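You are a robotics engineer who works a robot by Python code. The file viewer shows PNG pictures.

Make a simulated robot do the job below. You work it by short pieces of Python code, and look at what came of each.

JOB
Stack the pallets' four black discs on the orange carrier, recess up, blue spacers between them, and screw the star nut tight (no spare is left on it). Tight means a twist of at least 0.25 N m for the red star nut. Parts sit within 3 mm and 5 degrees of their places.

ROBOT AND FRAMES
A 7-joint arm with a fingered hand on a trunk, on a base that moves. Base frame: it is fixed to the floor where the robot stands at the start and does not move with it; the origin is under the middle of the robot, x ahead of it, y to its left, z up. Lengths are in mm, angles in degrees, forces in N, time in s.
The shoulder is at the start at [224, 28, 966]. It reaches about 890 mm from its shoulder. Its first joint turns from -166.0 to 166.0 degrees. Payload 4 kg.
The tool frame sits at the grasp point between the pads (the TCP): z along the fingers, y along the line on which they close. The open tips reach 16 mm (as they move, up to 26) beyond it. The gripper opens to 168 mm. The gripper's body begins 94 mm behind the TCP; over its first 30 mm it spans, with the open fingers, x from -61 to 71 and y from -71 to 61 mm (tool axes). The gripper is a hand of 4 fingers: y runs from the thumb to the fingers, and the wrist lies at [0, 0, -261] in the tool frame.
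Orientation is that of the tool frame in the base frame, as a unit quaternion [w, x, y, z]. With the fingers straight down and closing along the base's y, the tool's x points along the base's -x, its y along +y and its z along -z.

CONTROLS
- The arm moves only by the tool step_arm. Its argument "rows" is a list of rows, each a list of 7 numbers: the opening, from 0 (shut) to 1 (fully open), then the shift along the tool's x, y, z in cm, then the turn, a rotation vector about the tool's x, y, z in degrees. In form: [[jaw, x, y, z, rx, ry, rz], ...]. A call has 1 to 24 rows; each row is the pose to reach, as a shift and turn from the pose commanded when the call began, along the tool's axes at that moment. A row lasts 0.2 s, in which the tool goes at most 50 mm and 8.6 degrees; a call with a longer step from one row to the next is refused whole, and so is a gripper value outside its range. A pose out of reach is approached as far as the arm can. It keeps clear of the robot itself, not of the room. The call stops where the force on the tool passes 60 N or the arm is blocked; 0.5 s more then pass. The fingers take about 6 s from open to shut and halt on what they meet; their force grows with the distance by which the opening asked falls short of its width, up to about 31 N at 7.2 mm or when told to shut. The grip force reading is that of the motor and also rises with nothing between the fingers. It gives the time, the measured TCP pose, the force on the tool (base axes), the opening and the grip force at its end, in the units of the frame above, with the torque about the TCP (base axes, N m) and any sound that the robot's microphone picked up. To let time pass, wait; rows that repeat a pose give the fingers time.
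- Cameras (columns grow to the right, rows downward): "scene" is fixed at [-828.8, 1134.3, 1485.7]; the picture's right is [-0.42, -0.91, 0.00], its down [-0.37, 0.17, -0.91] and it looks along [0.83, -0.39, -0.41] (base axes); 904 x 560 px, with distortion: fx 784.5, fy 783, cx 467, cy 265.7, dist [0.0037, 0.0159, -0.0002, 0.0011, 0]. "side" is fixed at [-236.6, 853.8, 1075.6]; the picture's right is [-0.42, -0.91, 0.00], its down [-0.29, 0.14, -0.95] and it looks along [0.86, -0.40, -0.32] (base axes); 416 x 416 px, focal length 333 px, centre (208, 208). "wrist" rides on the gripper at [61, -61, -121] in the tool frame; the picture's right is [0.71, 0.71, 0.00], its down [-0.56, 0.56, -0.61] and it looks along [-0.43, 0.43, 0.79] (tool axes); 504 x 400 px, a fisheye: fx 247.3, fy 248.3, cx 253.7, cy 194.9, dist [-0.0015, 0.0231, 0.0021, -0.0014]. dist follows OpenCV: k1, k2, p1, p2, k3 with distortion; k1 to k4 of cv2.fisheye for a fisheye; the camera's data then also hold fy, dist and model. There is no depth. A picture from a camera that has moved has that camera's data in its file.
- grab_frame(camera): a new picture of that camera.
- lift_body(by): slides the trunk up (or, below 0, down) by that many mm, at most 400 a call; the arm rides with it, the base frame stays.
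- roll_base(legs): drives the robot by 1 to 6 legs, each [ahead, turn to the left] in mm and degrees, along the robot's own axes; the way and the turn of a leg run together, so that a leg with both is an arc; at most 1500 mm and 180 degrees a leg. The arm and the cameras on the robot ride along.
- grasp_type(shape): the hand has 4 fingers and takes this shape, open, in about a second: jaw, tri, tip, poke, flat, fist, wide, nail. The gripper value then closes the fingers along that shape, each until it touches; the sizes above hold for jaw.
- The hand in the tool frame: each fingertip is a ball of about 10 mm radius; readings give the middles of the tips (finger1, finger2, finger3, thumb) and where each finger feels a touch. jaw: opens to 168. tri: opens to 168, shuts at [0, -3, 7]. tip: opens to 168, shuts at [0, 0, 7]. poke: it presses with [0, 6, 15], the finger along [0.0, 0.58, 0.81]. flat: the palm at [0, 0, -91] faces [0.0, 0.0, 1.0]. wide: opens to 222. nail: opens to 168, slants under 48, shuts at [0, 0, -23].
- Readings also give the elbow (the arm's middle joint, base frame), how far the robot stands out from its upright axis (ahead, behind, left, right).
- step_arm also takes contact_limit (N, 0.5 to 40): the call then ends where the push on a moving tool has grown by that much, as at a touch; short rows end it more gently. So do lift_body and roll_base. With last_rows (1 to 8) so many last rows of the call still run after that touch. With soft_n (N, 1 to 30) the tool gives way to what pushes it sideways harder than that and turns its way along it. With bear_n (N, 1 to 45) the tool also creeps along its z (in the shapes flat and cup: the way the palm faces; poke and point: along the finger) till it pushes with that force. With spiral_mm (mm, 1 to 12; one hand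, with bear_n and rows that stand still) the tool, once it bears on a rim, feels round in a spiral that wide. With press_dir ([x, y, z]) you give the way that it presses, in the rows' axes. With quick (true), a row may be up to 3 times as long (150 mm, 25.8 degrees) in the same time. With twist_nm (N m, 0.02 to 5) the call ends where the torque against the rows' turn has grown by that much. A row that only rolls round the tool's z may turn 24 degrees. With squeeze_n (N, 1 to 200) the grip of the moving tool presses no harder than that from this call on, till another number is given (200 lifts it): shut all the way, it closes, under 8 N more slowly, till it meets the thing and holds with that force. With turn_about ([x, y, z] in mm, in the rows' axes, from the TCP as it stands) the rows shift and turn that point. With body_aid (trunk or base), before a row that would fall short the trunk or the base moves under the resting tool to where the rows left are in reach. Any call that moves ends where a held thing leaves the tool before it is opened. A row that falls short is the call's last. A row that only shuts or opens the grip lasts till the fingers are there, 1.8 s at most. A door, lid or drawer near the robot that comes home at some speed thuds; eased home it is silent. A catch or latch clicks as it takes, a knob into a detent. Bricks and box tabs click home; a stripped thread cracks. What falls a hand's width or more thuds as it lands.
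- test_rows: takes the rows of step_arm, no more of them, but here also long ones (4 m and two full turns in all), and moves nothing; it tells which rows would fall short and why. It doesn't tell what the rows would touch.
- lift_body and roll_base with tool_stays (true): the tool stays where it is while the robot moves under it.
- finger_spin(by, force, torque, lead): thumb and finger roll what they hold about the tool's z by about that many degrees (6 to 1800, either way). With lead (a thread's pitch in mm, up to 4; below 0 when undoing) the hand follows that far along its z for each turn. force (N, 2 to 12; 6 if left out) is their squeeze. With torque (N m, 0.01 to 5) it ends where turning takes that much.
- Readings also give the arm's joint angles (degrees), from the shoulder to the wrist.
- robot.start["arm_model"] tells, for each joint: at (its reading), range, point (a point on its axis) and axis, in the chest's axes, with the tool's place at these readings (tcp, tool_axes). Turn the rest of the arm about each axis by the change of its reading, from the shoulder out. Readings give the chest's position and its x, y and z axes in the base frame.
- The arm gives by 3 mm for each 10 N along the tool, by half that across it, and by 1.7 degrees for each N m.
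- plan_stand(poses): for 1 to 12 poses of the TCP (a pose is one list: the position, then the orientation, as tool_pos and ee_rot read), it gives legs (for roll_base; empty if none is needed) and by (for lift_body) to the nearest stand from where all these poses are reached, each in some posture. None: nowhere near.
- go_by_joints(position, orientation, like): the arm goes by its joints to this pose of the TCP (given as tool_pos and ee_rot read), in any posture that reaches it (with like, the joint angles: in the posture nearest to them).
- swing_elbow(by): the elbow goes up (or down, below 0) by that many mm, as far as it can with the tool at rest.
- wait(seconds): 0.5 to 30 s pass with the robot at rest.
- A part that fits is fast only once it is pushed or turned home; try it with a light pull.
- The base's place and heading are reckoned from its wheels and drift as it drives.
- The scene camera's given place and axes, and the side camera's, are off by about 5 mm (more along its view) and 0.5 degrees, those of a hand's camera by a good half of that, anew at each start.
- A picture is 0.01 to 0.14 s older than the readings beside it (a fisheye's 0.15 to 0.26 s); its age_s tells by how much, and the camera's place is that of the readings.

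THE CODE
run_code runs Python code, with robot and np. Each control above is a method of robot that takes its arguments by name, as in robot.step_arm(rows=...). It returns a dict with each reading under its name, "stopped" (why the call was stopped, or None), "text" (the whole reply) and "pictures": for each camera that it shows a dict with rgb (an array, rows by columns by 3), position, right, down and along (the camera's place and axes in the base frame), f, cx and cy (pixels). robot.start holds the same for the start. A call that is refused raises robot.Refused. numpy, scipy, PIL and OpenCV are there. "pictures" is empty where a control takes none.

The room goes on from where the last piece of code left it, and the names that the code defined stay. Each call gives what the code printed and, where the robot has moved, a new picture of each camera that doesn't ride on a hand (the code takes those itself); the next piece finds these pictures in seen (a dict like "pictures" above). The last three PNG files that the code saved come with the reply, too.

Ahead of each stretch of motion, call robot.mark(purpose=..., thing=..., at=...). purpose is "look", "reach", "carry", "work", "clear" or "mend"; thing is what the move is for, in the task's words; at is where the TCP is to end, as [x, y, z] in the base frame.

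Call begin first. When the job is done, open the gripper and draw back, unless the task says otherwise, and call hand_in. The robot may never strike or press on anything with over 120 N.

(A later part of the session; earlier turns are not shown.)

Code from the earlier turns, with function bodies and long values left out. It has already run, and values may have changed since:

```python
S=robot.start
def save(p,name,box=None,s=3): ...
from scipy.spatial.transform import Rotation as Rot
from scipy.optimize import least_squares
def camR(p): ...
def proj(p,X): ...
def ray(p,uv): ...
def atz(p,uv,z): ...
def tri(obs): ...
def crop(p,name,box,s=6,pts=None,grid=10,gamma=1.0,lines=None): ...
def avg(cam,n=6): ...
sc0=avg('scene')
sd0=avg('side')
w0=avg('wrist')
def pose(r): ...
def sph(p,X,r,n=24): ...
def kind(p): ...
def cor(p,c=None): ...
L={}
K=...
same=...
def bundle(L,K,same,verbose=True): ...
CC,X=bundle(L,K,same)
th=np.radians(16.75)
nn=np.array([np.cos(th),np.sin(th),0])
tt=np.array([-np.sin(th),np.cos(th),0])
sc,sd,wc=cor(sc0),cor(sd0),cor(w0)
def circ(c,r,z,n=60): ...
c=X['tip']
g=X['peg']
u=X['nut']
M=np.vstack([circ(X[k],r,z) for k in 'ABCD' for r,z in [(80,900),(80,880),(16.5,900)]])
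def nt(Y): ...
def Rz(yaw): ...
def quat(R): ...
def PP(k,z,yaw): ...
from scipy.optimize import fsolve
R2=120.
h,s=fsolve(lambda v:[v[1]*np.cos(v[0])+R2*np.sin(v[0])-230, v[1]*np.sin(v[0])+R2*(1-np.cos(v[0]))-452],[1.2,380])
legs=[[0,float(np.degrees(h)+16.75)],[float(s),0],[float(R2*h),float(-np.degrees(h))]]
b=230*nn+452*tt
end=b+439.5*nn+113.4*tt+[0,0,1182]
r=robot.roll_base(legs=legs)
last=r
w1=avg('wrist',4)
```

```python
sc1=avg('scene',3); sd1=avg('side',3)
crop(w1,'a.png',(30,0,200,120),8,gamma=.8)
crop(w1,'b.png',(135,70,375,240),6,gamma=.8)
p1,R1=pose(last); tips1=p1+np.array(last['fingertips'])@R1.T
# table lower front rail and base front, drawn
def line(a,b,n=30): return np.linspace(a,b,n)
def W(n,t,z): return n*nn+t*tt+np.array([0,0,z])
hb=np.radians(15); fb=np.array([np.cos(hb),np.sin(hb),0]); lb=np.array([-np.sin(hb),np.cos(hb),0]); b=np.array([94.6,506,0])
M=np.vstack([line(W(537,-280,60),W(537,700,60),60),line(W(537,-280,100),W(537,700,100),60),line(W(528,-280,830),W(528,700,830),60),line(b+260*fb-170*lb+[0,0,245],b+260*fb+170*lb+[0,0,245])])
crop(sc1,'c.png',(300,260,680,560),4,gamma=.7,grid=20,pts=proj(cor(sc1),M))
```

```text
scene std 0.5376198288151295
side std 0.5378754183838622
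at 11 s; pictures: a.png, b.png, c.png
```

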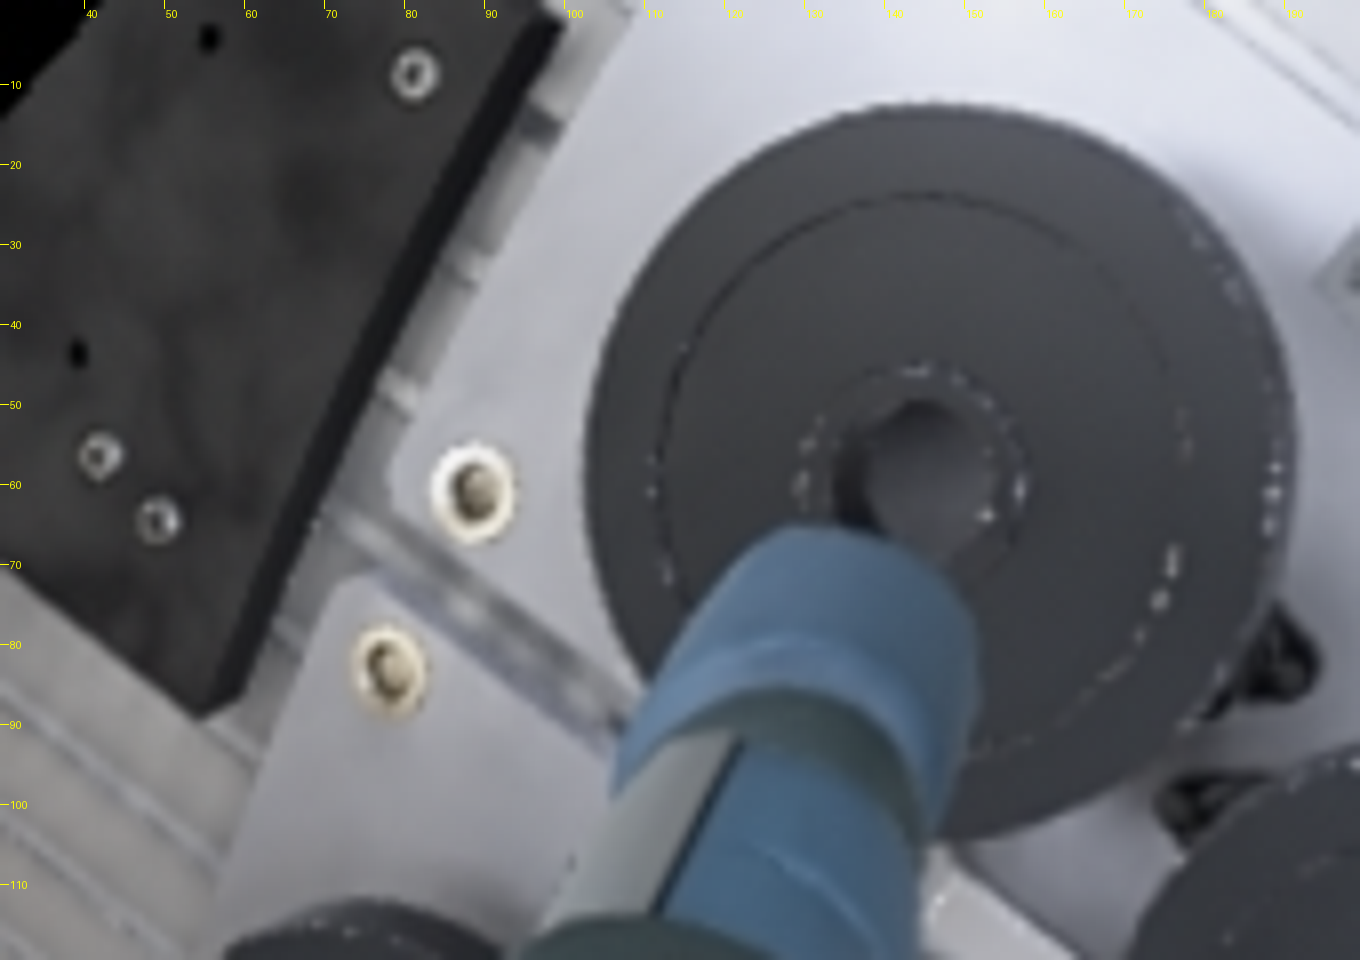

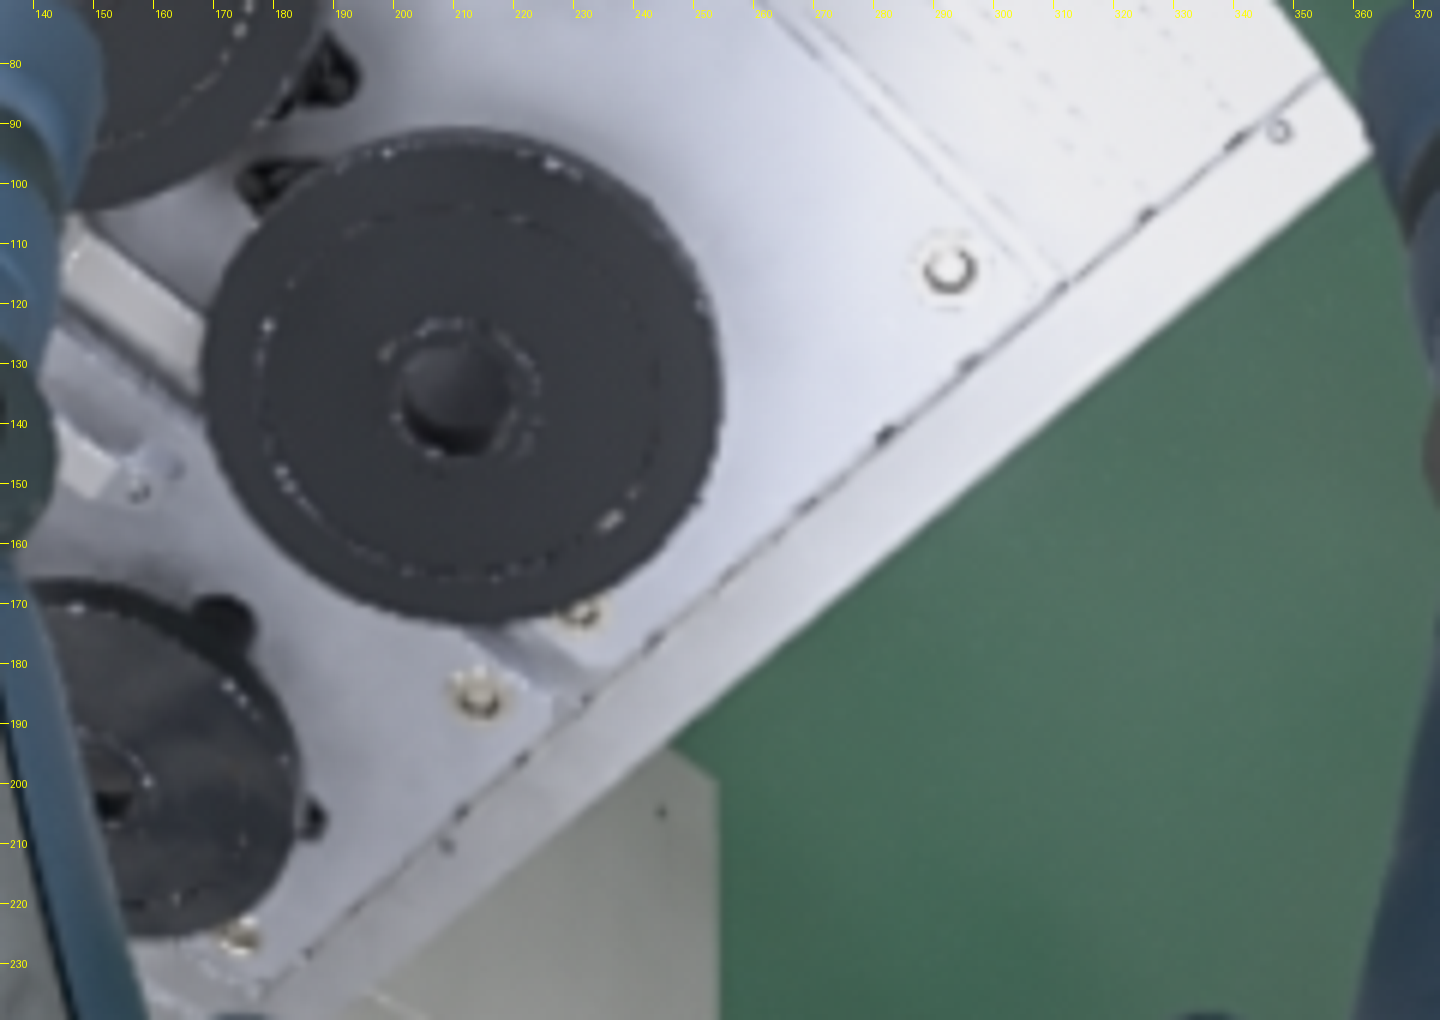

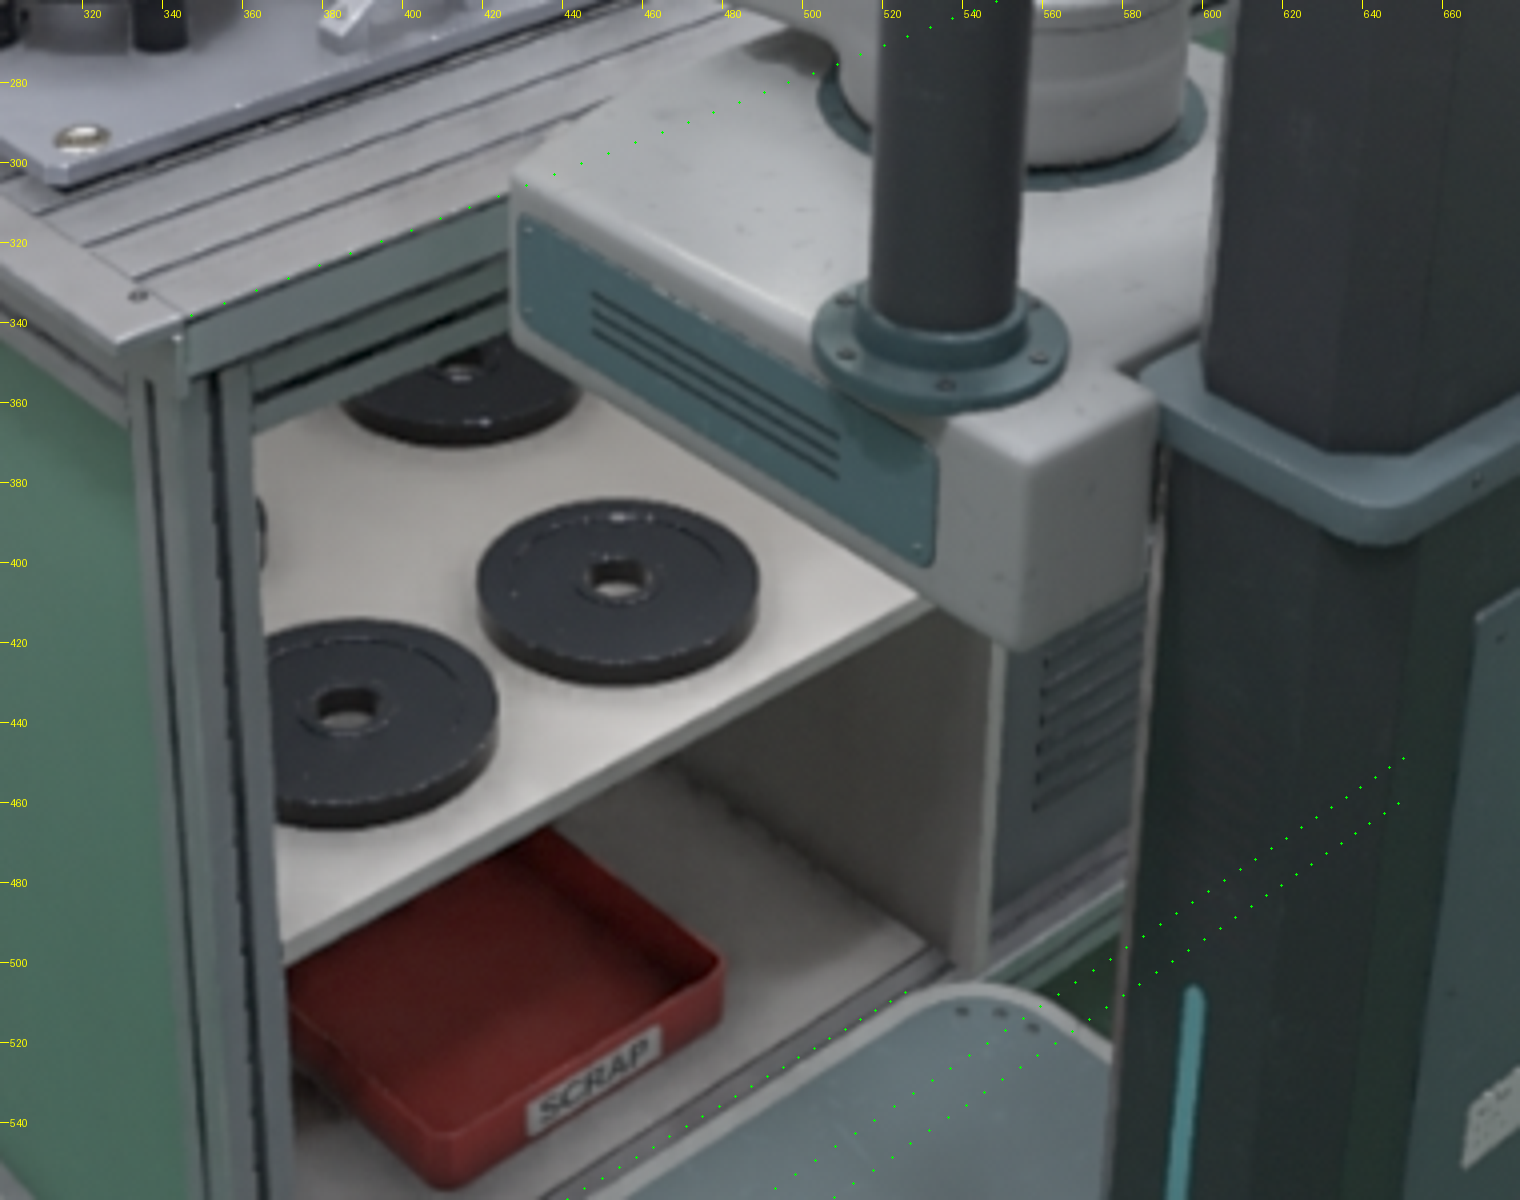

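```python
w0['grp']=0; w1['grp']=1
for k,uv in {'scr3':(42.0,56.3),'scr2':(49.2,64.5),'bushA2':(88.7,61),'bushC1':(78.1,83.3),'bush2':(292.6,114.2),'bush4':(214.3,185.4),'bush5':(174,225.5),'tscrewL':(347.7,91.2),'B':(210.6,135.9),'A':(143.3,59.8)}.items(): L[k]=L[k]+[(w1,uv)]
def drift(q,d,o=np.array([95,506,0.])):
    q=dict(q); R=Rot.from_euler('z',d[2],degrees=True).as_matrix()
    q['position']=R@(q['position']-o)+o+[d[0],d[1],0]
    for a in ('right','down','along'): q[a]=R@q[a]
    return q
def bundle(L,K,same,ng=1,verbose=True,Xi=None):
    names=list(L); X0=[Xi[k] if (Xi and k in Xi) else (tri(L[k])[0] if len(L[k])>1 else atz(*L[k][0],846)) for k in names]
    def un(x): return {'scene':x[:6],'side':x[6:12],'wrist':x[12:18]},np.r_[np.zeros(3),x[18:18+3*ng]].reshape(-1,3),dict(zip(names,x[18+3*ng:].reshape(-1,3)))
    def f(x):
        C,D,X=un(x); r=[C['scene']/[4,4,8,.35,.35,.35],C['side']/[4,4,8,.35,.35,.35],C['wrist']/[2.5,2.5,4,.25,.25,.25],(D[1:]/[20,20,3]).ravel()]
        cache={}
        def cp(p):
            if id(p) not in cache: cache[id(p)]=drift(cor(p,C[kind(p)]),D[p.get('grp',0)])
            return cache[id(p)]
        for k in names:
            for p,uv in L[k]: r.append((proj(cp(p),X[k])[0]-uv)/.35)
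        for p,Y,uv,s in K: r.append((proj(cp(p),Y)[0]-uv)/s)
        for g in same: r.append([(X[k][2]-X[g[0]][2])/.2 for k in g[1:]])
        return np.concatenate(r)
    s=least_squares(f,np.r_[np.zeros(18+3*ng),np.ravel(X0)],loss='soft_l1')
    C,D,X=un(s.x); sd=np.sqrt(np.diag(np.linalg.inv(s.jac.T@s.jac))); SC,SD,SX=un(sd)
    if verbose:
        for k in C: print(k,C[k],SC[k])
        print('drift',D,SD)
        for k in names: print(k,X[k],nt(X[k])[:2],SX[k],np.ravel([proj(drift(cor(p,C[kind(p)]),D[p.get('grp',0)]),X[k])[0]-uv for p,uv in L[k]]))
    return C,D,X
CC,DD,X=bundle(L,K,same,Xi=X)
print('true base',nt(np.array([95+DD[1][0],506+DD[1][1],0])),15+DD[1][2])
def toodo(Y,d,o=np.array([95,506,0.])):
    R=Rot.from_euler('z',d[2],degrees=True).as_matrix(); return R.T@(Y-o-[d[0],d[1],0])+o
def row(p,R,p2,R2,j): return [float(j)]+[float(v) for v in R.T@(np.asarray(p2)-p)/10]+[float(v) for v in Rot.from_matrix(R.T@R2).as_rotvec(degrees=True)]
for adv in (0,10,20,30):
  for k in 'CD':
    Y=toodo(X[k],DD[1])-adv*fb
    t=robot.test_rows(rows=[row(p1,R1,[Y[0],Y[1],z],Rz(-29),1) for z in (945,900)]); print(adv,k,t['text'])
```

```text
scene [ 0.6  -1.25  4.04  0.01  0.26 -0.27] [3.37 2.63 6.31 0.09 0.12 0.1 ]
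side [ 4.71 -0.5   4.95  0.    0.28 -0.1 ] [2.86 2.01 3.56 0.11 0.16 0.1 ]
wrist [-0.33 -3.18 -2.01  0.13  0.01  0.1 ] [0.88 0.88 0.96 0.12 0.18 0.15]
drift [[ 0.    0.    0.  ]
 [-0.57 -4.79  0.91]] [[0.   0.   0.  ]
 [2.11 2.87 0.19]]
tip [576.33 290.87 998.25] [635.7  112.43] [1.29 1.2  1.05] [ 0.24  0.2  -0.23 -0.13 -0.01  0.07]
peg [589.73 112.06 877.36] [597.   -62.65] [1.46 1.02 1.46] [ 0.18 -0.09 -0.07  0.22  0.03  0.09]
nut [618.04  20.81 868.58] [ 597.81 -158.19] [1.68 1.2  1.55] [-0.06 -0.   -0.05 -0.07 -0.01 -0.08]
plateC [538.09 143.94 836.71] [556.75 -17.24] [1.35 1.04 1.52] [ 0.06 -0.1   0.36  0.31  0.02  0.29]
plateL [617.11 168.37 836.71] [639.45 -16.63] [1.73 1.22 1.52] [-0.31 -0.12 -0.01 -0.33]
screw [735.36 238.72 847.02] [772.96  16.67] [2.19 1.37 1.67] [ 0.04  0.01 -0.55  0.18 -0.06 -0.22]
A [616.91 591.98 899.84] [761.34 389.07] [2.08 2.08 1.43] [-0.06  0.13  0.08 -0.2  -0.01  0.01]
B [597.58 770.6  899.85] [794.31 565.68] [2.37 2.62 1.43] [0.06 0.04 0.12 0.11 0.02 0.16]
C [865.11 632.13 899.83] [1010.59  355.99] [4.26 2.66 1.45] [-0.05  0.09  0.07 -0.23]
D [805.9  824.09 899.84] [1009.2   556.87] [4.37 3.11 1.45] [-0.14  0.18  0.2  -0.27]
bush1 [565.83 455.94 846.19] [673.22 273.53] [1.78 1.66 1.59] [ 0.01 -0.08  0.09  0.42  0.01  0.15]
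bush2 [453.9  825.02 846.15] [672.41 659.21] [2.39 2.74 1.59] [ 0.3  -0.03 -0.4  -0.2   0.02 -0.01]
bush3 [627.4  876.58 846.19] [853.41 658.57] [3.24 3.08 1.6 ] [-0.01 -0.1   0.01  0.21]
bush4 [681.11 893.13 846.19] [909.6  658.94] [2.97 3.2  1.6 ] [ 0.28  0.08 -0.01  0.09  0.02  0.52]
bush5 [853.54 945.41 846.21] [1089.79  659.31] [3.62 3.53 1.61] [ 0.16  0.05 -0.25  0.28 -0.14  0.03]
tscrewR [ 618.73 -122.1   828.94] [ 557.29 -295.23] [1.9  1.77 1.62] [-0.13  0.16 -0.07 -0.07]
tscrewL [331.29 835.13 828.92] [557.91 704.22] [2.52 2.77 1.62] [-0.68  0.06  0.11 -0.21  0.06 -0.36]
foot [610.05 -96.2    7.42] [ 556.44 -267.93] [3.88 3.37 6.33] [ 0.12  0.27  0.12 -0.42  0.05  1.24]
label [561.21 114.05 496.83] [570.27 -52.53] [2.27 1.76 3.09] [-0.39 -0.09  0.06  0.01 -0.02 -0.57]
scr2 [824.05 440.93 847.02] [916.16 184.74] [2.71 1.92 1.68] [-0.07 -0.23 -0.08 -0.12  0.14 -0.04]
scr3 [827.41 412.89 846.98] [911.3  156.92] [2.73 1.87 1.68] [-0.07 -0.33  0.13  0.01 -0.07 -0.1 ]
bushA2 [737.69 507.53 846.18] [852.66 273.4 ] [2.39 2.07 1.6 ] [ 0.02  0.04 -0.02 -0.02]
bushC1 [792.33 523.78 846.19] [909.66 273.21] [2.63 2.16 1.6 ] [ 0.05 -0.07 -0.05  0.03]
bushC2 [966.31 576.92 846.19] [1091.57  273.96] [4.28 3.43 1.6 ] [ 0. -0.]
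true base [234.87 452.73   0.  ] 15.909270472909666
0 C would fall short: row 1, 2 (row 1: the arm can't take that pose from this posture; short by 15.0 mm and 1.0 degrees; no clear posture reaches the last pose from here; it does with the base 100.0 mm ahead and 0.0 to the left; it does with the tool turned by [13.0, -7.0, 0.0] degrees about the base axes; with body_aid the robot looks for a place from which the rows are in reach)
fingertips at the last pose, as now bent (base frame): [[785.0, 669.0, 893.0], [912.0, 705.0, 893.0], [948.0, 578.0, 893.0], [821.0, 542.0, 893.0]]
0 D would fall short: row 1, 2 (row 1: the arm can't take that pose from this posture; short by 15.0 mm and 2.0 degrees; no clear posture reaches the last pose from here; it does with the base 100.0 mm ahead and 0.0 to the left; it does with the tool turned by [13.0, -7.0, 0.0] degrees about the base axes; with body_aid the robot looks for a place from which the rows are in reach)
fingertips at the last pose, as now bent (base frame): [[729.0, 862.0, 893.0], [856.0, 898.0, 893.0], [892.0, 771.0, 893.0], [765.0, 735.0, 893.0]]
10 C every row is in reach
fingertips at the last pose, as now bent (base frame): [[775.0, 666.0, 893.0], [902.0, 702.0, 893.0], [938.0, 576.0, 893.0], [812.0, 540.0, 893.0]]
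10 D every row is in reach
fingertips at the last pose, as now bent (base frame): [[719.0, 859.0, 893.0], [846.0, 895.0, 893.0], [882.0, 769.0, 893.0], [756.0, 733.0, 893.0]]
20 C every row is in reach
fingertips at the last pose, as now bent (base frame): [[766.0, 664.0, 893.0], [892.0, 700.0, 893.0], [928.0, 573.0, 893.0], [802.0, 537.0, 893.0]]
20 D every row is in reach
fingertips at the last pose, as now bent (base frame): [[710.0, 856.0, 893.0], [836.0, 893.0, 893.0], [872.0, 766.0, 893.0], [746.0, 730.0, 893.0]]
30 C every row is in reach
fingertips at the last pose, as now bent (base frame): [[756.0, 661.0, 893.0], [883.0, 697.0, 893.0], [919.0, 571.0, 893.0], [792.0, 534.0, 893.0]]
30 D every row is in reach
fingertips at the last pose, as now bent (base frame): [[700.0, 854.0, 893.0], [827.0, 890.0, 893.0], [863.0, 764.0, 893.0], [736.0, 727.0, 893.0]]
at 11 s; pictures: scene, side
```

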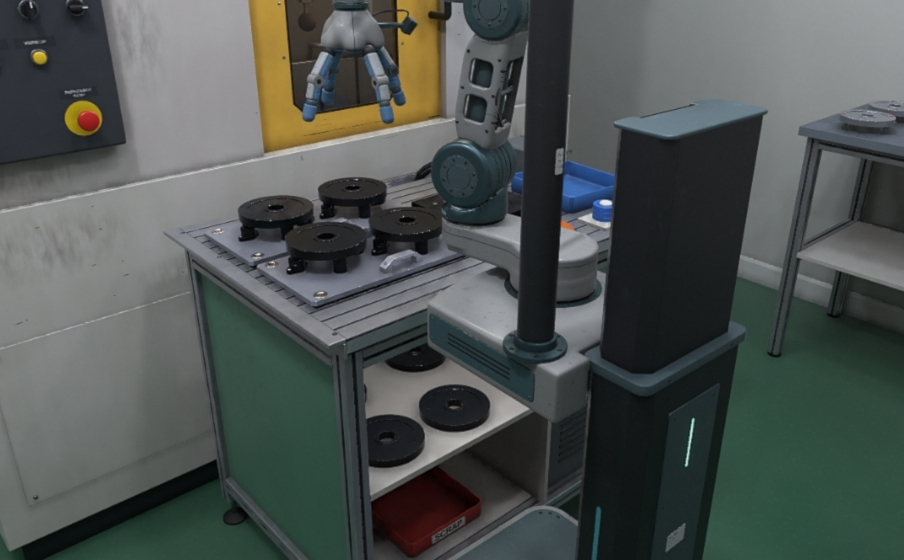

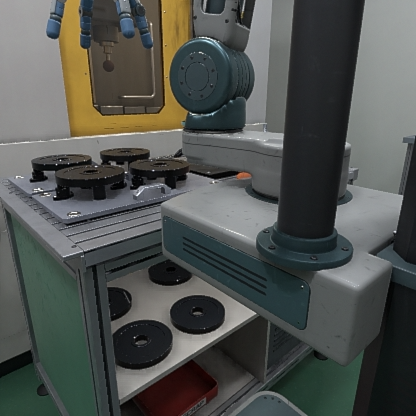

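```python
YAW=-29.
Y=toodo(X['A'],DD[1])
robot.mark(purpose='reach',thing='first black disc',at=[float(Y[0]),float(Y[1]),903.])
r=robot.roll_base(legs=[[26,0]]); print(r['stopped'],r['robot x, y, heading'])
r=robot.grasp_type(shape='wide'); print(r['text']); last=r
JAW=1.0
def show(r):
    print('t',r['t'],'stop',r['stopped'],'pos',r['tool_pos'],'q',r['ee_rot'],'F',r['force'],'M',r['moment'],'gap',r['finger_gap'],'grip',r['grasp_force'])
    print('  tips',r['fingertips'],'J',r['joint angles'],'trunk',r['trunk travel left (down, up)'],{k:v for k,v in r.items() if k not in S})
def smooth_path(pts,rad=40,n=400):
    pts=[np.asarray(p,float) for p in pts]; out=[pts[0]]
    rads=rad if hasattr(rad,'__len__') else [rad]*len(pts)
    for i,(a,b,c) in enumerate(zip(pts,pts[1:],pts[2:])):
        la,lc=np.linalg.norm(b-a),np.linalg.norm(c-b)
        ra=min(rads[i],la*(.5 if i>0 else .99)); rc=min(rads[i],lc*(.5 if i<len(pts)-3 else .99))
        s,e=b+(a-b)/la*ra,b+(c-b)/lc*rc
        for u in np.linspace(0,1,15): out.append((1-u)**2*s+2*u*(1-u)*b+u*u*e)
    out.append(pts[-1]); out=np.array(out)
    d=np.r_[0,np.cumsum(np.linalg.norm(np.diff(out,axis=0),axis=1)+1e-9)]
    return out,d
def mkrows(way,yaw=None,jaw=None,n=None,v=170,rad=40,jr=(0,1),hold=0,keepR=False):
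    p,R=pose(last); out,d=smooth_path([p]+list(way),rad)
    R2=R if keepR else Rz(YAW if yaw is None else yaw); rv=Rot.from_matrix(R.T@R2).as_rotvec(degrees=True)
    if n is None: n=int(min(24-hold,max(3,np.ceil(d[-1]/v/.2)+1,np.linalg.norm(rv)/5)))
    u=np.linspace(0,1,1001); sp=np.minimum(1,np.minimum(u,1-u)/.25); sp=np.sin(sp*np.pi/2); cs=np.cumsum(sp); cs/=cs[-1]
    j2=JAW if jaw is None else jaw; rows=[]
    for i in range(1,n+1):
        s=np.interp(i/n,u,cs); q=np.array([np.interp(s*d[-1],d,out[:,k]) for k in range(3)])
        j=JAW+(j2-JAW)*np.clip((i/n-jr[0])/(jr[1]-jr[0]),0,1)
        rows.append([float(j)]+[float(x) for x in R.T@(q-p)/10]+[float(x) for x in rv*s])
    return rows+[rows[-1]]*hold
def run(rows,**kw):
    global last,JAW
    r=robot.step_arm(rows=rows,**kw); last=r; JAW=rows[-1][0]; show(r); return r
def go(way,yaw=None,jaw=None,n=None,v=170,rad=40,jr=(0,1),hold=0,keepR=False,**kw):
    return run(mkrows(way,yaw,jaw,n,v,rad,jr,hold,keepR),**kw)
go([[Y[0],Y[1],1020],[Y[0],Y[1],970]],jaw=184/222)
w2=avg('wrist',4); w2['grp']=2; r2=last
Xo={k:toodo(v,DD[1]) for k,v in X.items()}
M=np.vstack([np.array(list(Xo.values()))]+[circ(Xo[k],79,900) for k in 'ABCD'])
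crop(w2,'w.png',(0,0,504,400),3,gamma=.8,grid=20,pts=proj(cor(w2),M))
```

```text
None [121.4, 510.7, 15.1]
t: 12.9
tool_pos: [516.9, 734.5, 1181.7]
ee_rot: [0.0, -0.131, 0.991, 0.001]
force: [-0.2, 0.2, 0.4]
moment: [-0.01, -0.02, 0.02]
finger_gap: 218.5
grasp_force: 0.1
shape: wide
fingertips: [[119.1, -0.1, -10.7], [-0.1, 119.8, -10.6], [-120.4, 0.4, -10.7], [-0.3, -120.4, -10.0]]
joint angles: [-9.5, -12.2, -17.6, 98.6, 0.0, 99.0, -68.3]
elbow: [293.6, 569.0, 1365.0]
trunk travel left (down, up): [-585.0, 5.0]
robot x, y, heading: [121.3, 510.7, 15.1]
stands out: [574.0, 260.0, 267.0, 267.0]
chest position: [120.6, 510.3, 1100.2]
chest axes: [[0.9659, 0.2588, 0.0], [-0.2588, 0.9659, -0.0001], [0.0, 0.0001, 1.0]]
t 15.4 stop None pos [615.5, 587.6, 969.8] q [0.001, 0.249, 0.968, -0.002] F [-0.3, -0.8, -0.2] M [0.01, -0.02, -0.02] gap 182.3 grip 0.1
  tips [[100.9, 0.5, 2.1], [-0.3, 101.2, 1.5], [-101.7, 0.0, 2.2], [-0.3, -100.9, 3.0]] J [6.4, 0.9, -3.3, 128.1, 0.4, 55.2, -53.8] trunk [-585.0, 5.0] {"joints allow a turn about the tool's z of": [240.0, -130.0]}
wrist std 4.101984387865367
at 15 s; pictures: scene, side, w.png
```

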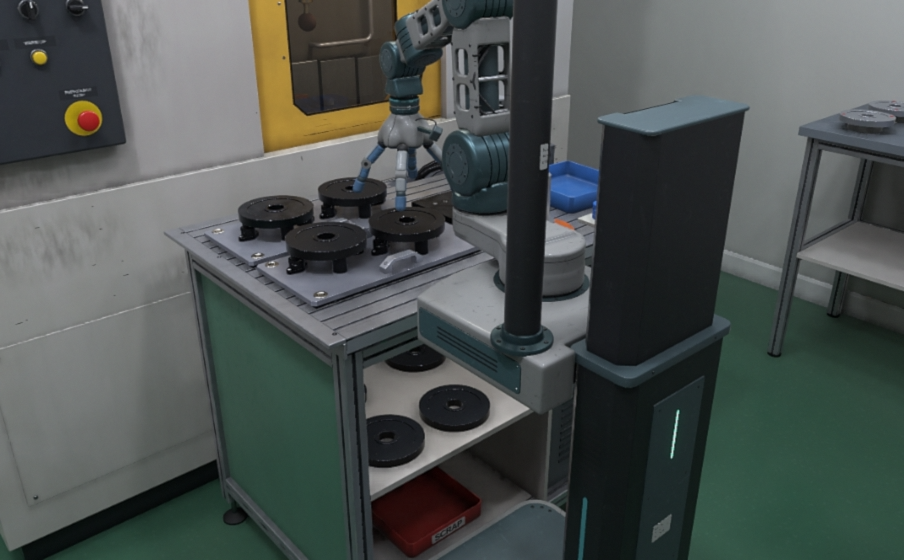

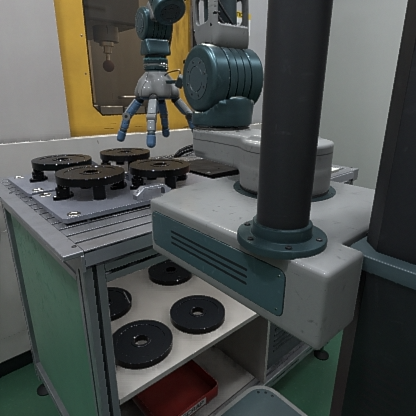

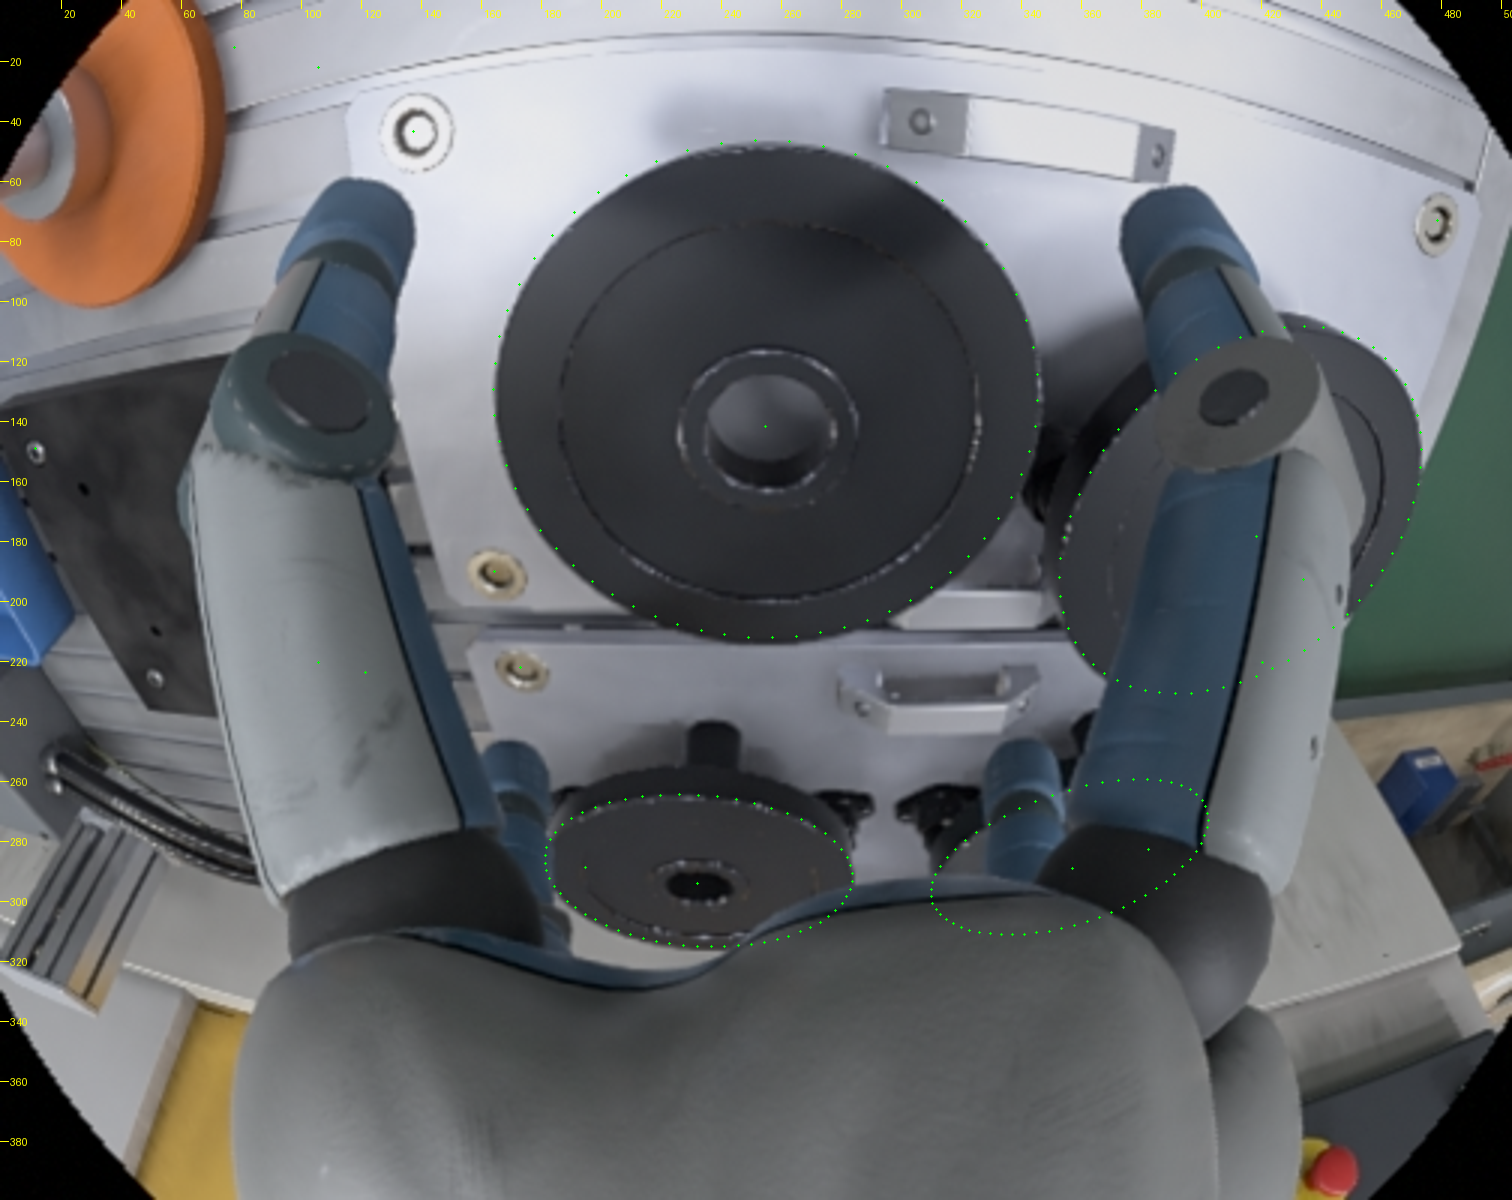

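```python
from scipy.ndimage import map_coordinates, gaussian_filter
def fitcirc(p,c,r,z,free='xyr',w=4,ang=(0,360),n=120,thr=4,sign=0,chan=None,verbose=True):
    q=cor(p); im=np.asarray(p['rgb'],float); x=np.array([c[0],c[1],z,r],float); idx=['xyzr'.index(a) for a in free]
    t=np.radians(np.concatenate([np.linspace(a,b,n,endpoint=False) for a,b in np.reshape(ang,(-1,2))]))
    def pts(x,dr=0): return proj(q,np.stack([x[0]+(x[3]+dr)*np.cos(t),x[1]+(x[3]+dr)*np.sin(t),np.full(len(t),x[2])],1))
    for it in range(3):
        U=pts(x); T=proj(q,np.stack([x[0]+x[3]*np.cos(t+.01),x[1]+x[3]*np.sin(t+.01),np.full(len(t),x[2])],1))-U
        N=np.stack([T[:,1],-T[:,0]],1); N/=np.linalg.norm(N,axis=1)[:,None]; N*=np.sign(((pts(x,1)-U)*N).sum(1))[:,None]
        ww=w if it==0 else min(w,2.); s=np.arange(-ww-.5,ww+.51,.1); Q=U[:,None]+s[None,:,None]*N[:,None]
        V=np.stack([map_coordinates(im[...,k],[Q[...,1],Q[...,0]],order=3,mode='nearest') for k in range(3)],-1)
        G=V[:,10:]-V[:,:-10]; ss=s[5:-5]
        G=(G@np.array(chan if chan is not None else [1/3]*3))*sign if sign else np.linalg.norm(G,axis=-1)/1.7
        k=G.argmax(1); ok=(G.max(1)>thr)&(k>0)&(k<len(ss)-1); E=U+ss[k][:,None]*N
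        def f(y):
            xx=x.copy(); xx[idx]=y; return ((pts(xx)-E)*N).sum(1)[ok]
        so=least_squares(f,x[idx],loss='cauchy',f_scale=.3); x[idx]=so.x
    if verbose: print('fit',x,'n',ok.sum(),'/',len(t),'med',np.median(np.abs(so.fun)).round(2))
    return x,E[ok]
for k,uv in {'bush1':(138.4,43.7),'bushA2':(165.2,191),'bushC1':(173.6,222.6),'bush2':(478.5,74),'screw':(11.6,150.3),'A':(255.5,143),'C':(232.6,294.2)}.items(): L[k]=L[k]+[(w2,uv)]
CC,DD,X=bundle(L,K,same,ng=2,Xi=X)
Xo={k:toodo(v,DD[2]) for k,v in X.items()}
for k in ['A','B','C','D','tip','peg','nut']: print(k,Xo[k])
a,E=fitcirc(w2,Xo['A'],79,Xo['A'][2],sign=1)
o,E2=fitcirc(w2,Xo['tip'],75,843.5,ang=(-40,130),sign=-1,chan=[1,0,0],free='xy')
o0,_=fitcirc(w0,X['tip'],75,843.5,sign=-1,chan=[1,0,-.5])
crop(w2,'w.png',(0,0,360,230),4,gamma=.8,grid=20,pts=np.vstack([E,E2]))
```

```text
scene [ 0.4  -1.45  5.72  0.02  0.27 -0.26] [3.3  2.44 5.03 0.08 0.11 0.08]
side [ 4.4  -0.83  5.68  0.01  0.32 -0.09] [2.77 1.85 2.86 0.1  0.15 0.09]
wrist [-0.65 -3.25 -2.16  0.12  0.12  0.12] [0.8  0.77 0.84 0.09 0.14 0.14]
drift [[ 0.    0.    0.  ]
 [-0.53 -4.93  0.85]
 [-1.9  -5.21  0.81]] [[0.   0.   0.  ]
 [1.87 2.46 0.17]
 [1.54 2.52 0.16]]
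tip [575.9  290.99 998.48] [635.33 112.67] [1.19 1.1  0.94] [ 0.22  0.18 -0.24 -0.13 -0.01  0.06]
peg [589.15 112.38 877.71] [596.54 -62.18] [1.28 0.95 1.24] [ 0.19 -0.08 -0.07  0.23  0.03  0.1 ]
nut [617.37  21.26 868.96] [ 597.3  -157.56] [1.43 1.05 1.3 ] [-0.05 -0.   -0.06 -0.07 -0.01 -0.08]
plateC [537.56 144.27 837.14] [556.33 -16.77] [1.2  0.97 1.24] [ 0.08 -0.09  0.37  0.31  0.02  0.32]
plateL [616.42 168.69 837.15] [638.88 -16.11] [1.52 1.15 1.24] [-0.3  -0.11 -0.02 -0.32]
screw [734.9  238.86 847.62] [772.56  16.93] [1.87 1.36 1.23] [-0.   -0.09 -0.59  0.12 -0.25 -0.1   0.1  -0.2 ]
A [616.45 591.72 900.18] [760.83 388.95] [1.74 1.77 1.1 ] [-0.06  0.15  0.09 -0.19  0.01  0.02 -0.01  0.  ]
B [597.28 770.12 900.19] [793.88 565.31] [2.17 2.12 1.1 ] [0.05 0.05 0.13 0.12 0.02 0.16]
C [863.82 631.69 900.16] [1009.22  355.94] [2.81 2.08 1.11] [ 0.04  0.17  0.11 -0.18  0.05  0.11]
D [805.43 823.43 900.18] [1008.57  556.37] [4.01 2.57 1.12] [-0.14  0.18  0.2  -0.26]
bush1 [564.6  456.35 846.76] [672.16 274.27] [1.53 1.45 1.19] [-0.03  0.01  0.08  0.45  0.21  0.08 -0.07  0.07]
bush2 [453.62 824.62 846.73] [672.03 658.9 ] [2.15 2.23 1.19] [ 0.26 -0.07 -0.42 -0.23  0.03 -0.01 -0.02 -0.02]
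bush3 [626.74 875.97 846.77] [852.6  658.18] [3.07 2.51 1.2 ] [ 0.   -0.11 -0.    0.2 ]
bush4 [680.5  892.45 846.76] [908.83 658.46] [2.74 2.61 1.2 ] [ 0.3   0.05 -0.02  0.07  0.04  0.5 ]
bush5 [852.62 944.59 846.79] [1088.67  658.79] [3.31 2.88 1.21] [ 0.18  0.05 -0.28  0.27 -0.14  0.05]
tscrewR [ 617.92 -121.24  829.52] [ 556.76 -294.18] [1.62 1.4  1.35] [-0.15  0.13 -0.07 -0.09]
tscrewL [331.05 834.76 829.5 ] [557.58 703.94] [2.2  2.27 1.35] [-0.71  0.06  0.11 -0.2   0.06 -0.38]
foot [608.15 -94.38  10.28] [ 555.15 -265.64] [3.08 2.6  5.14] [ 0.1   0.26  0.14 -0.41  0.05  1.19]
label [560.17 114.85 498.07] [569.5  -51.46] [1.89 1.48 2.47] [-0.4  -0.09  0.06  0.   -0.02 -0.56]
scr2 [822.75 441.07 847.62] [914.96 185.25] [2.23 1.73 1.24] [-0.1  -0.21 -0.06 -0.13  0.1  -0.05]
scr3 [826.09 413.09 847.58] [910.09 157.49] [2.23 1.71 1.24] [-0.1  -0.31  0.16  0.   -0.12 -0.12]
bushA2 [736.86 507.64 846.77] [851.89 273.74] [2.04 1.68 1.2 ] [-0.04  0.05 -0.03  0.07  0.   -0.09]
bushC1 [791.01 523.69 846.77] [908.37 273.5 ] [2.24 1.77 1.2 ] [ 0.04 -0.14 -0.02 -0.04  0.02  0.08]
bushC2 [964.88 577.1  846.76] [1090.26  274.54] [3.86 3.22 1.2 ] [-0. -0.]
A [619.59 589.48 900.18]
B [602.95 768.13 900.19]
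C [867.5  625.93 900.16]
D [811.84 818.48 900.18]
tip [574.76 289.36 998.48]
peg [585.48 110.58 877.71]
nut [612.39  19.07 868.96]
fit [620.76 589.94 900.18  79.79] n 113 / 120 med 0.19
fit [575.5  288.64 843.5   75.  ] n 120 / 120 med 0.19
fit [577.09 292.88 843.5   75.11] n 111 / 120 med 0.19
at 15 s; pictures: w.png
```

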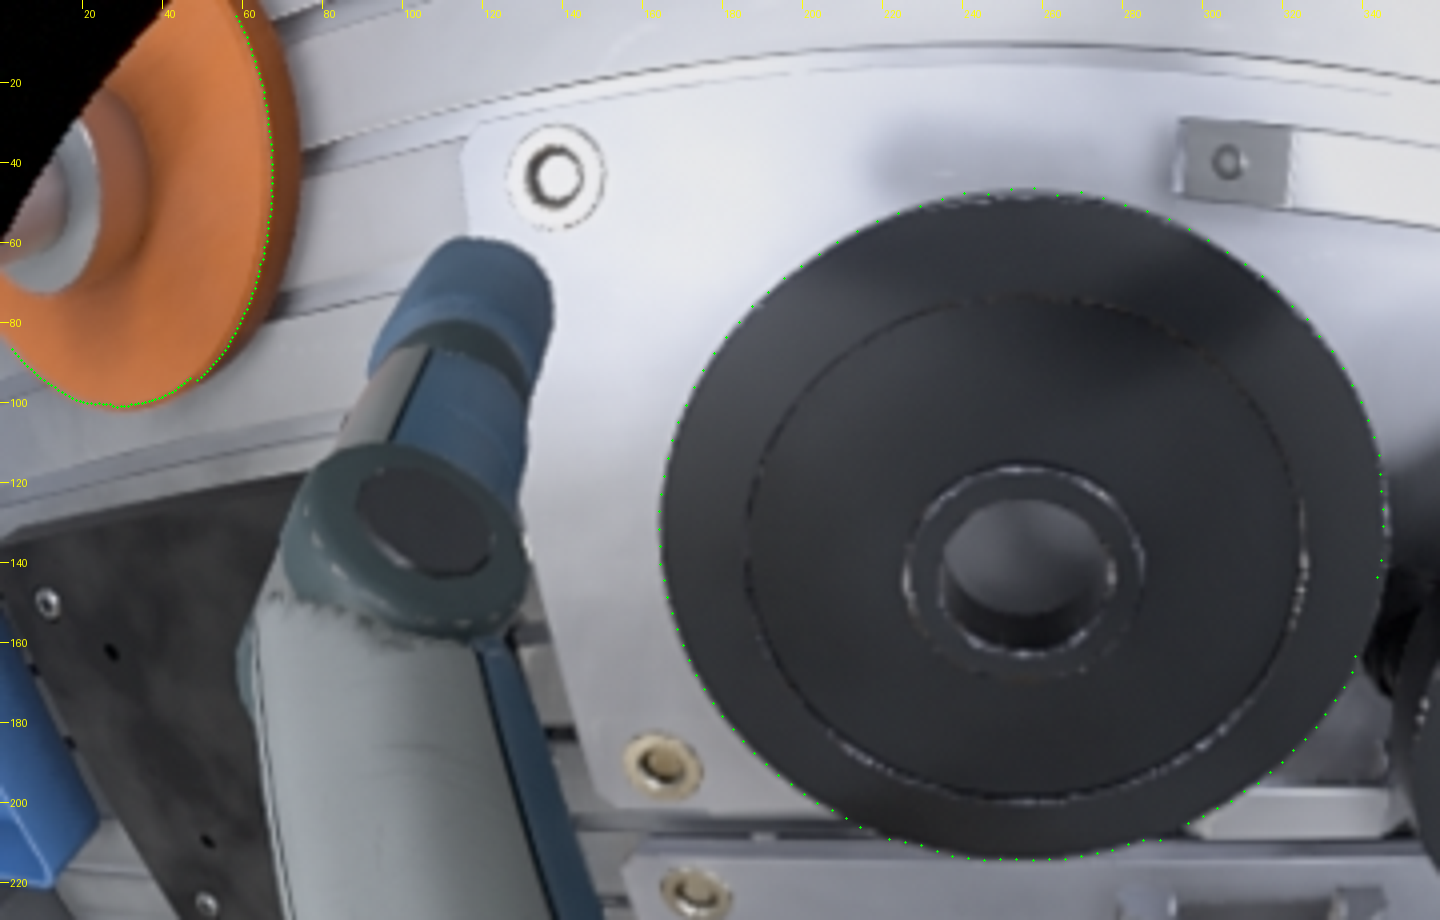

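```python
A=np.array([620.2,589.7]); SP=np.array([575.2,289.3])
robot.mark(purpose='reach',thing='first black disc',at=[620.2,589.7,902.])
go([[*A,940],[*A,902]],v=90,jaw=178/222)
r=run([[0,0,0,0,0,0,0]]*2); print(r['text'])
w3=avg('wrist',4); r3=last
a,E=fitcirc(w3,A,80,900.2,sign=1)
crop(w3,'w.png',(0,0,504,400),3,gamma=.8,grid=20,pts=E)
sd=avg('side',2); crop(sd,'s.png',(100,90,220,200),9,gamma=.7)
```

```text
t 17.0 stop None pos [621.5, 589.6, 902.4] q [-0.002, 0.254, 0.967, 0.002] F [0.3, -0.1, -0.6] M [0.03, -0.03, -0.02] gap 176.5 grip 0.1
  tips [[98.1, -0.3, 4.0], [0.0, 98.0, 3.0], [-97.4, 0.5, 3.4], [-0.4, -98.9, 3.5]] J [6.5, 0.9, 7.2, 132.1, -0.3, 40.7, -52.9] trunk [-585.0, 5.0] {"joints allow a turn about the tool's z of": [240.0, -130.0]}
t 18.7 stop None pos [622.9, 589.0, 903.1] q [-0.001, 0.253, 0.967, 0.002] F [-0.2, -0.2, 2.1] M [-0.03, 0.04, 0.03] gap 158.9 grip 31.3
  tips [[88.4, 0.8, 7.2], [-0.3, 84.0, 7.8], [-83.7, 0.4, 7.9], [0.2, -88.9, 7.2]] J [6.5, 0.9, 7.1, 132.0, -0.3, 40.9, -52.9] trunk [-585.0, 5.0] {'mean force': [-0.13, -0.17, 0.44], 'touch': [[80.8, 0.7, 3.8], [0.0, 77.3, 4.1], [-77.9, 0.2, 3.9], [0.5, -81.7, 4.0]], "joints allow a turn about the tool's z of": [240.0, -130.0]}
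t: 18.7
tool_pos: [622.9, 589.0, 903.1]
ee_rot: [-0.001, 0.253, 0.967, 0.002]
force: [-0.2, -0.2, 2.1]
mean force: [-0.13, -0.17, 0.44]
moment: [-0.03, 0.04, 0.03]
finger_gap: 158.9
grasp_force: 31.3
shape: wide
fingertips: [[88.4, 0.8, 7.2], [-0.3, 84.0, 7.8], [-83.7, 0.4, 7.9], [0.2, -88.9, 7.2]]
touch: [[80.8, 0.7, 3.8], [0.0, 77.3, 4.1], [-77.9, 0.2, 3.9], [0.5, -81.7, 4.0]]
joint angles: [6.5, 0.9, 7.1, 132.0, -0.3, 40.9, -52.9]
elbow: [408.2, 560.3, 1357.5]
joints allow a turn about the tool's z of: [240.0, -130.0]
trunk travel left (down, up): [-585.0, 5.0]
robot x, y, heading: [121.3, 510.7, 15.1]
stands out: [581.0, 260.0, 267.0, 267.0]
chest position: [120.5, 510.2, 1100.2]
chest axes: [[0.9659, 0.259, 0.0001], [-0.259, 0.9659, 0.0], [-0.0001, 0.0, 1.0]]
wrist std 2.3289678905661964
fit [619.33 590.11 900.2   79.35] n 76 / 120 med 0.2
side std 0.39896911982248523
at 19 s; pictures: scene, side, w.png, s.png
```

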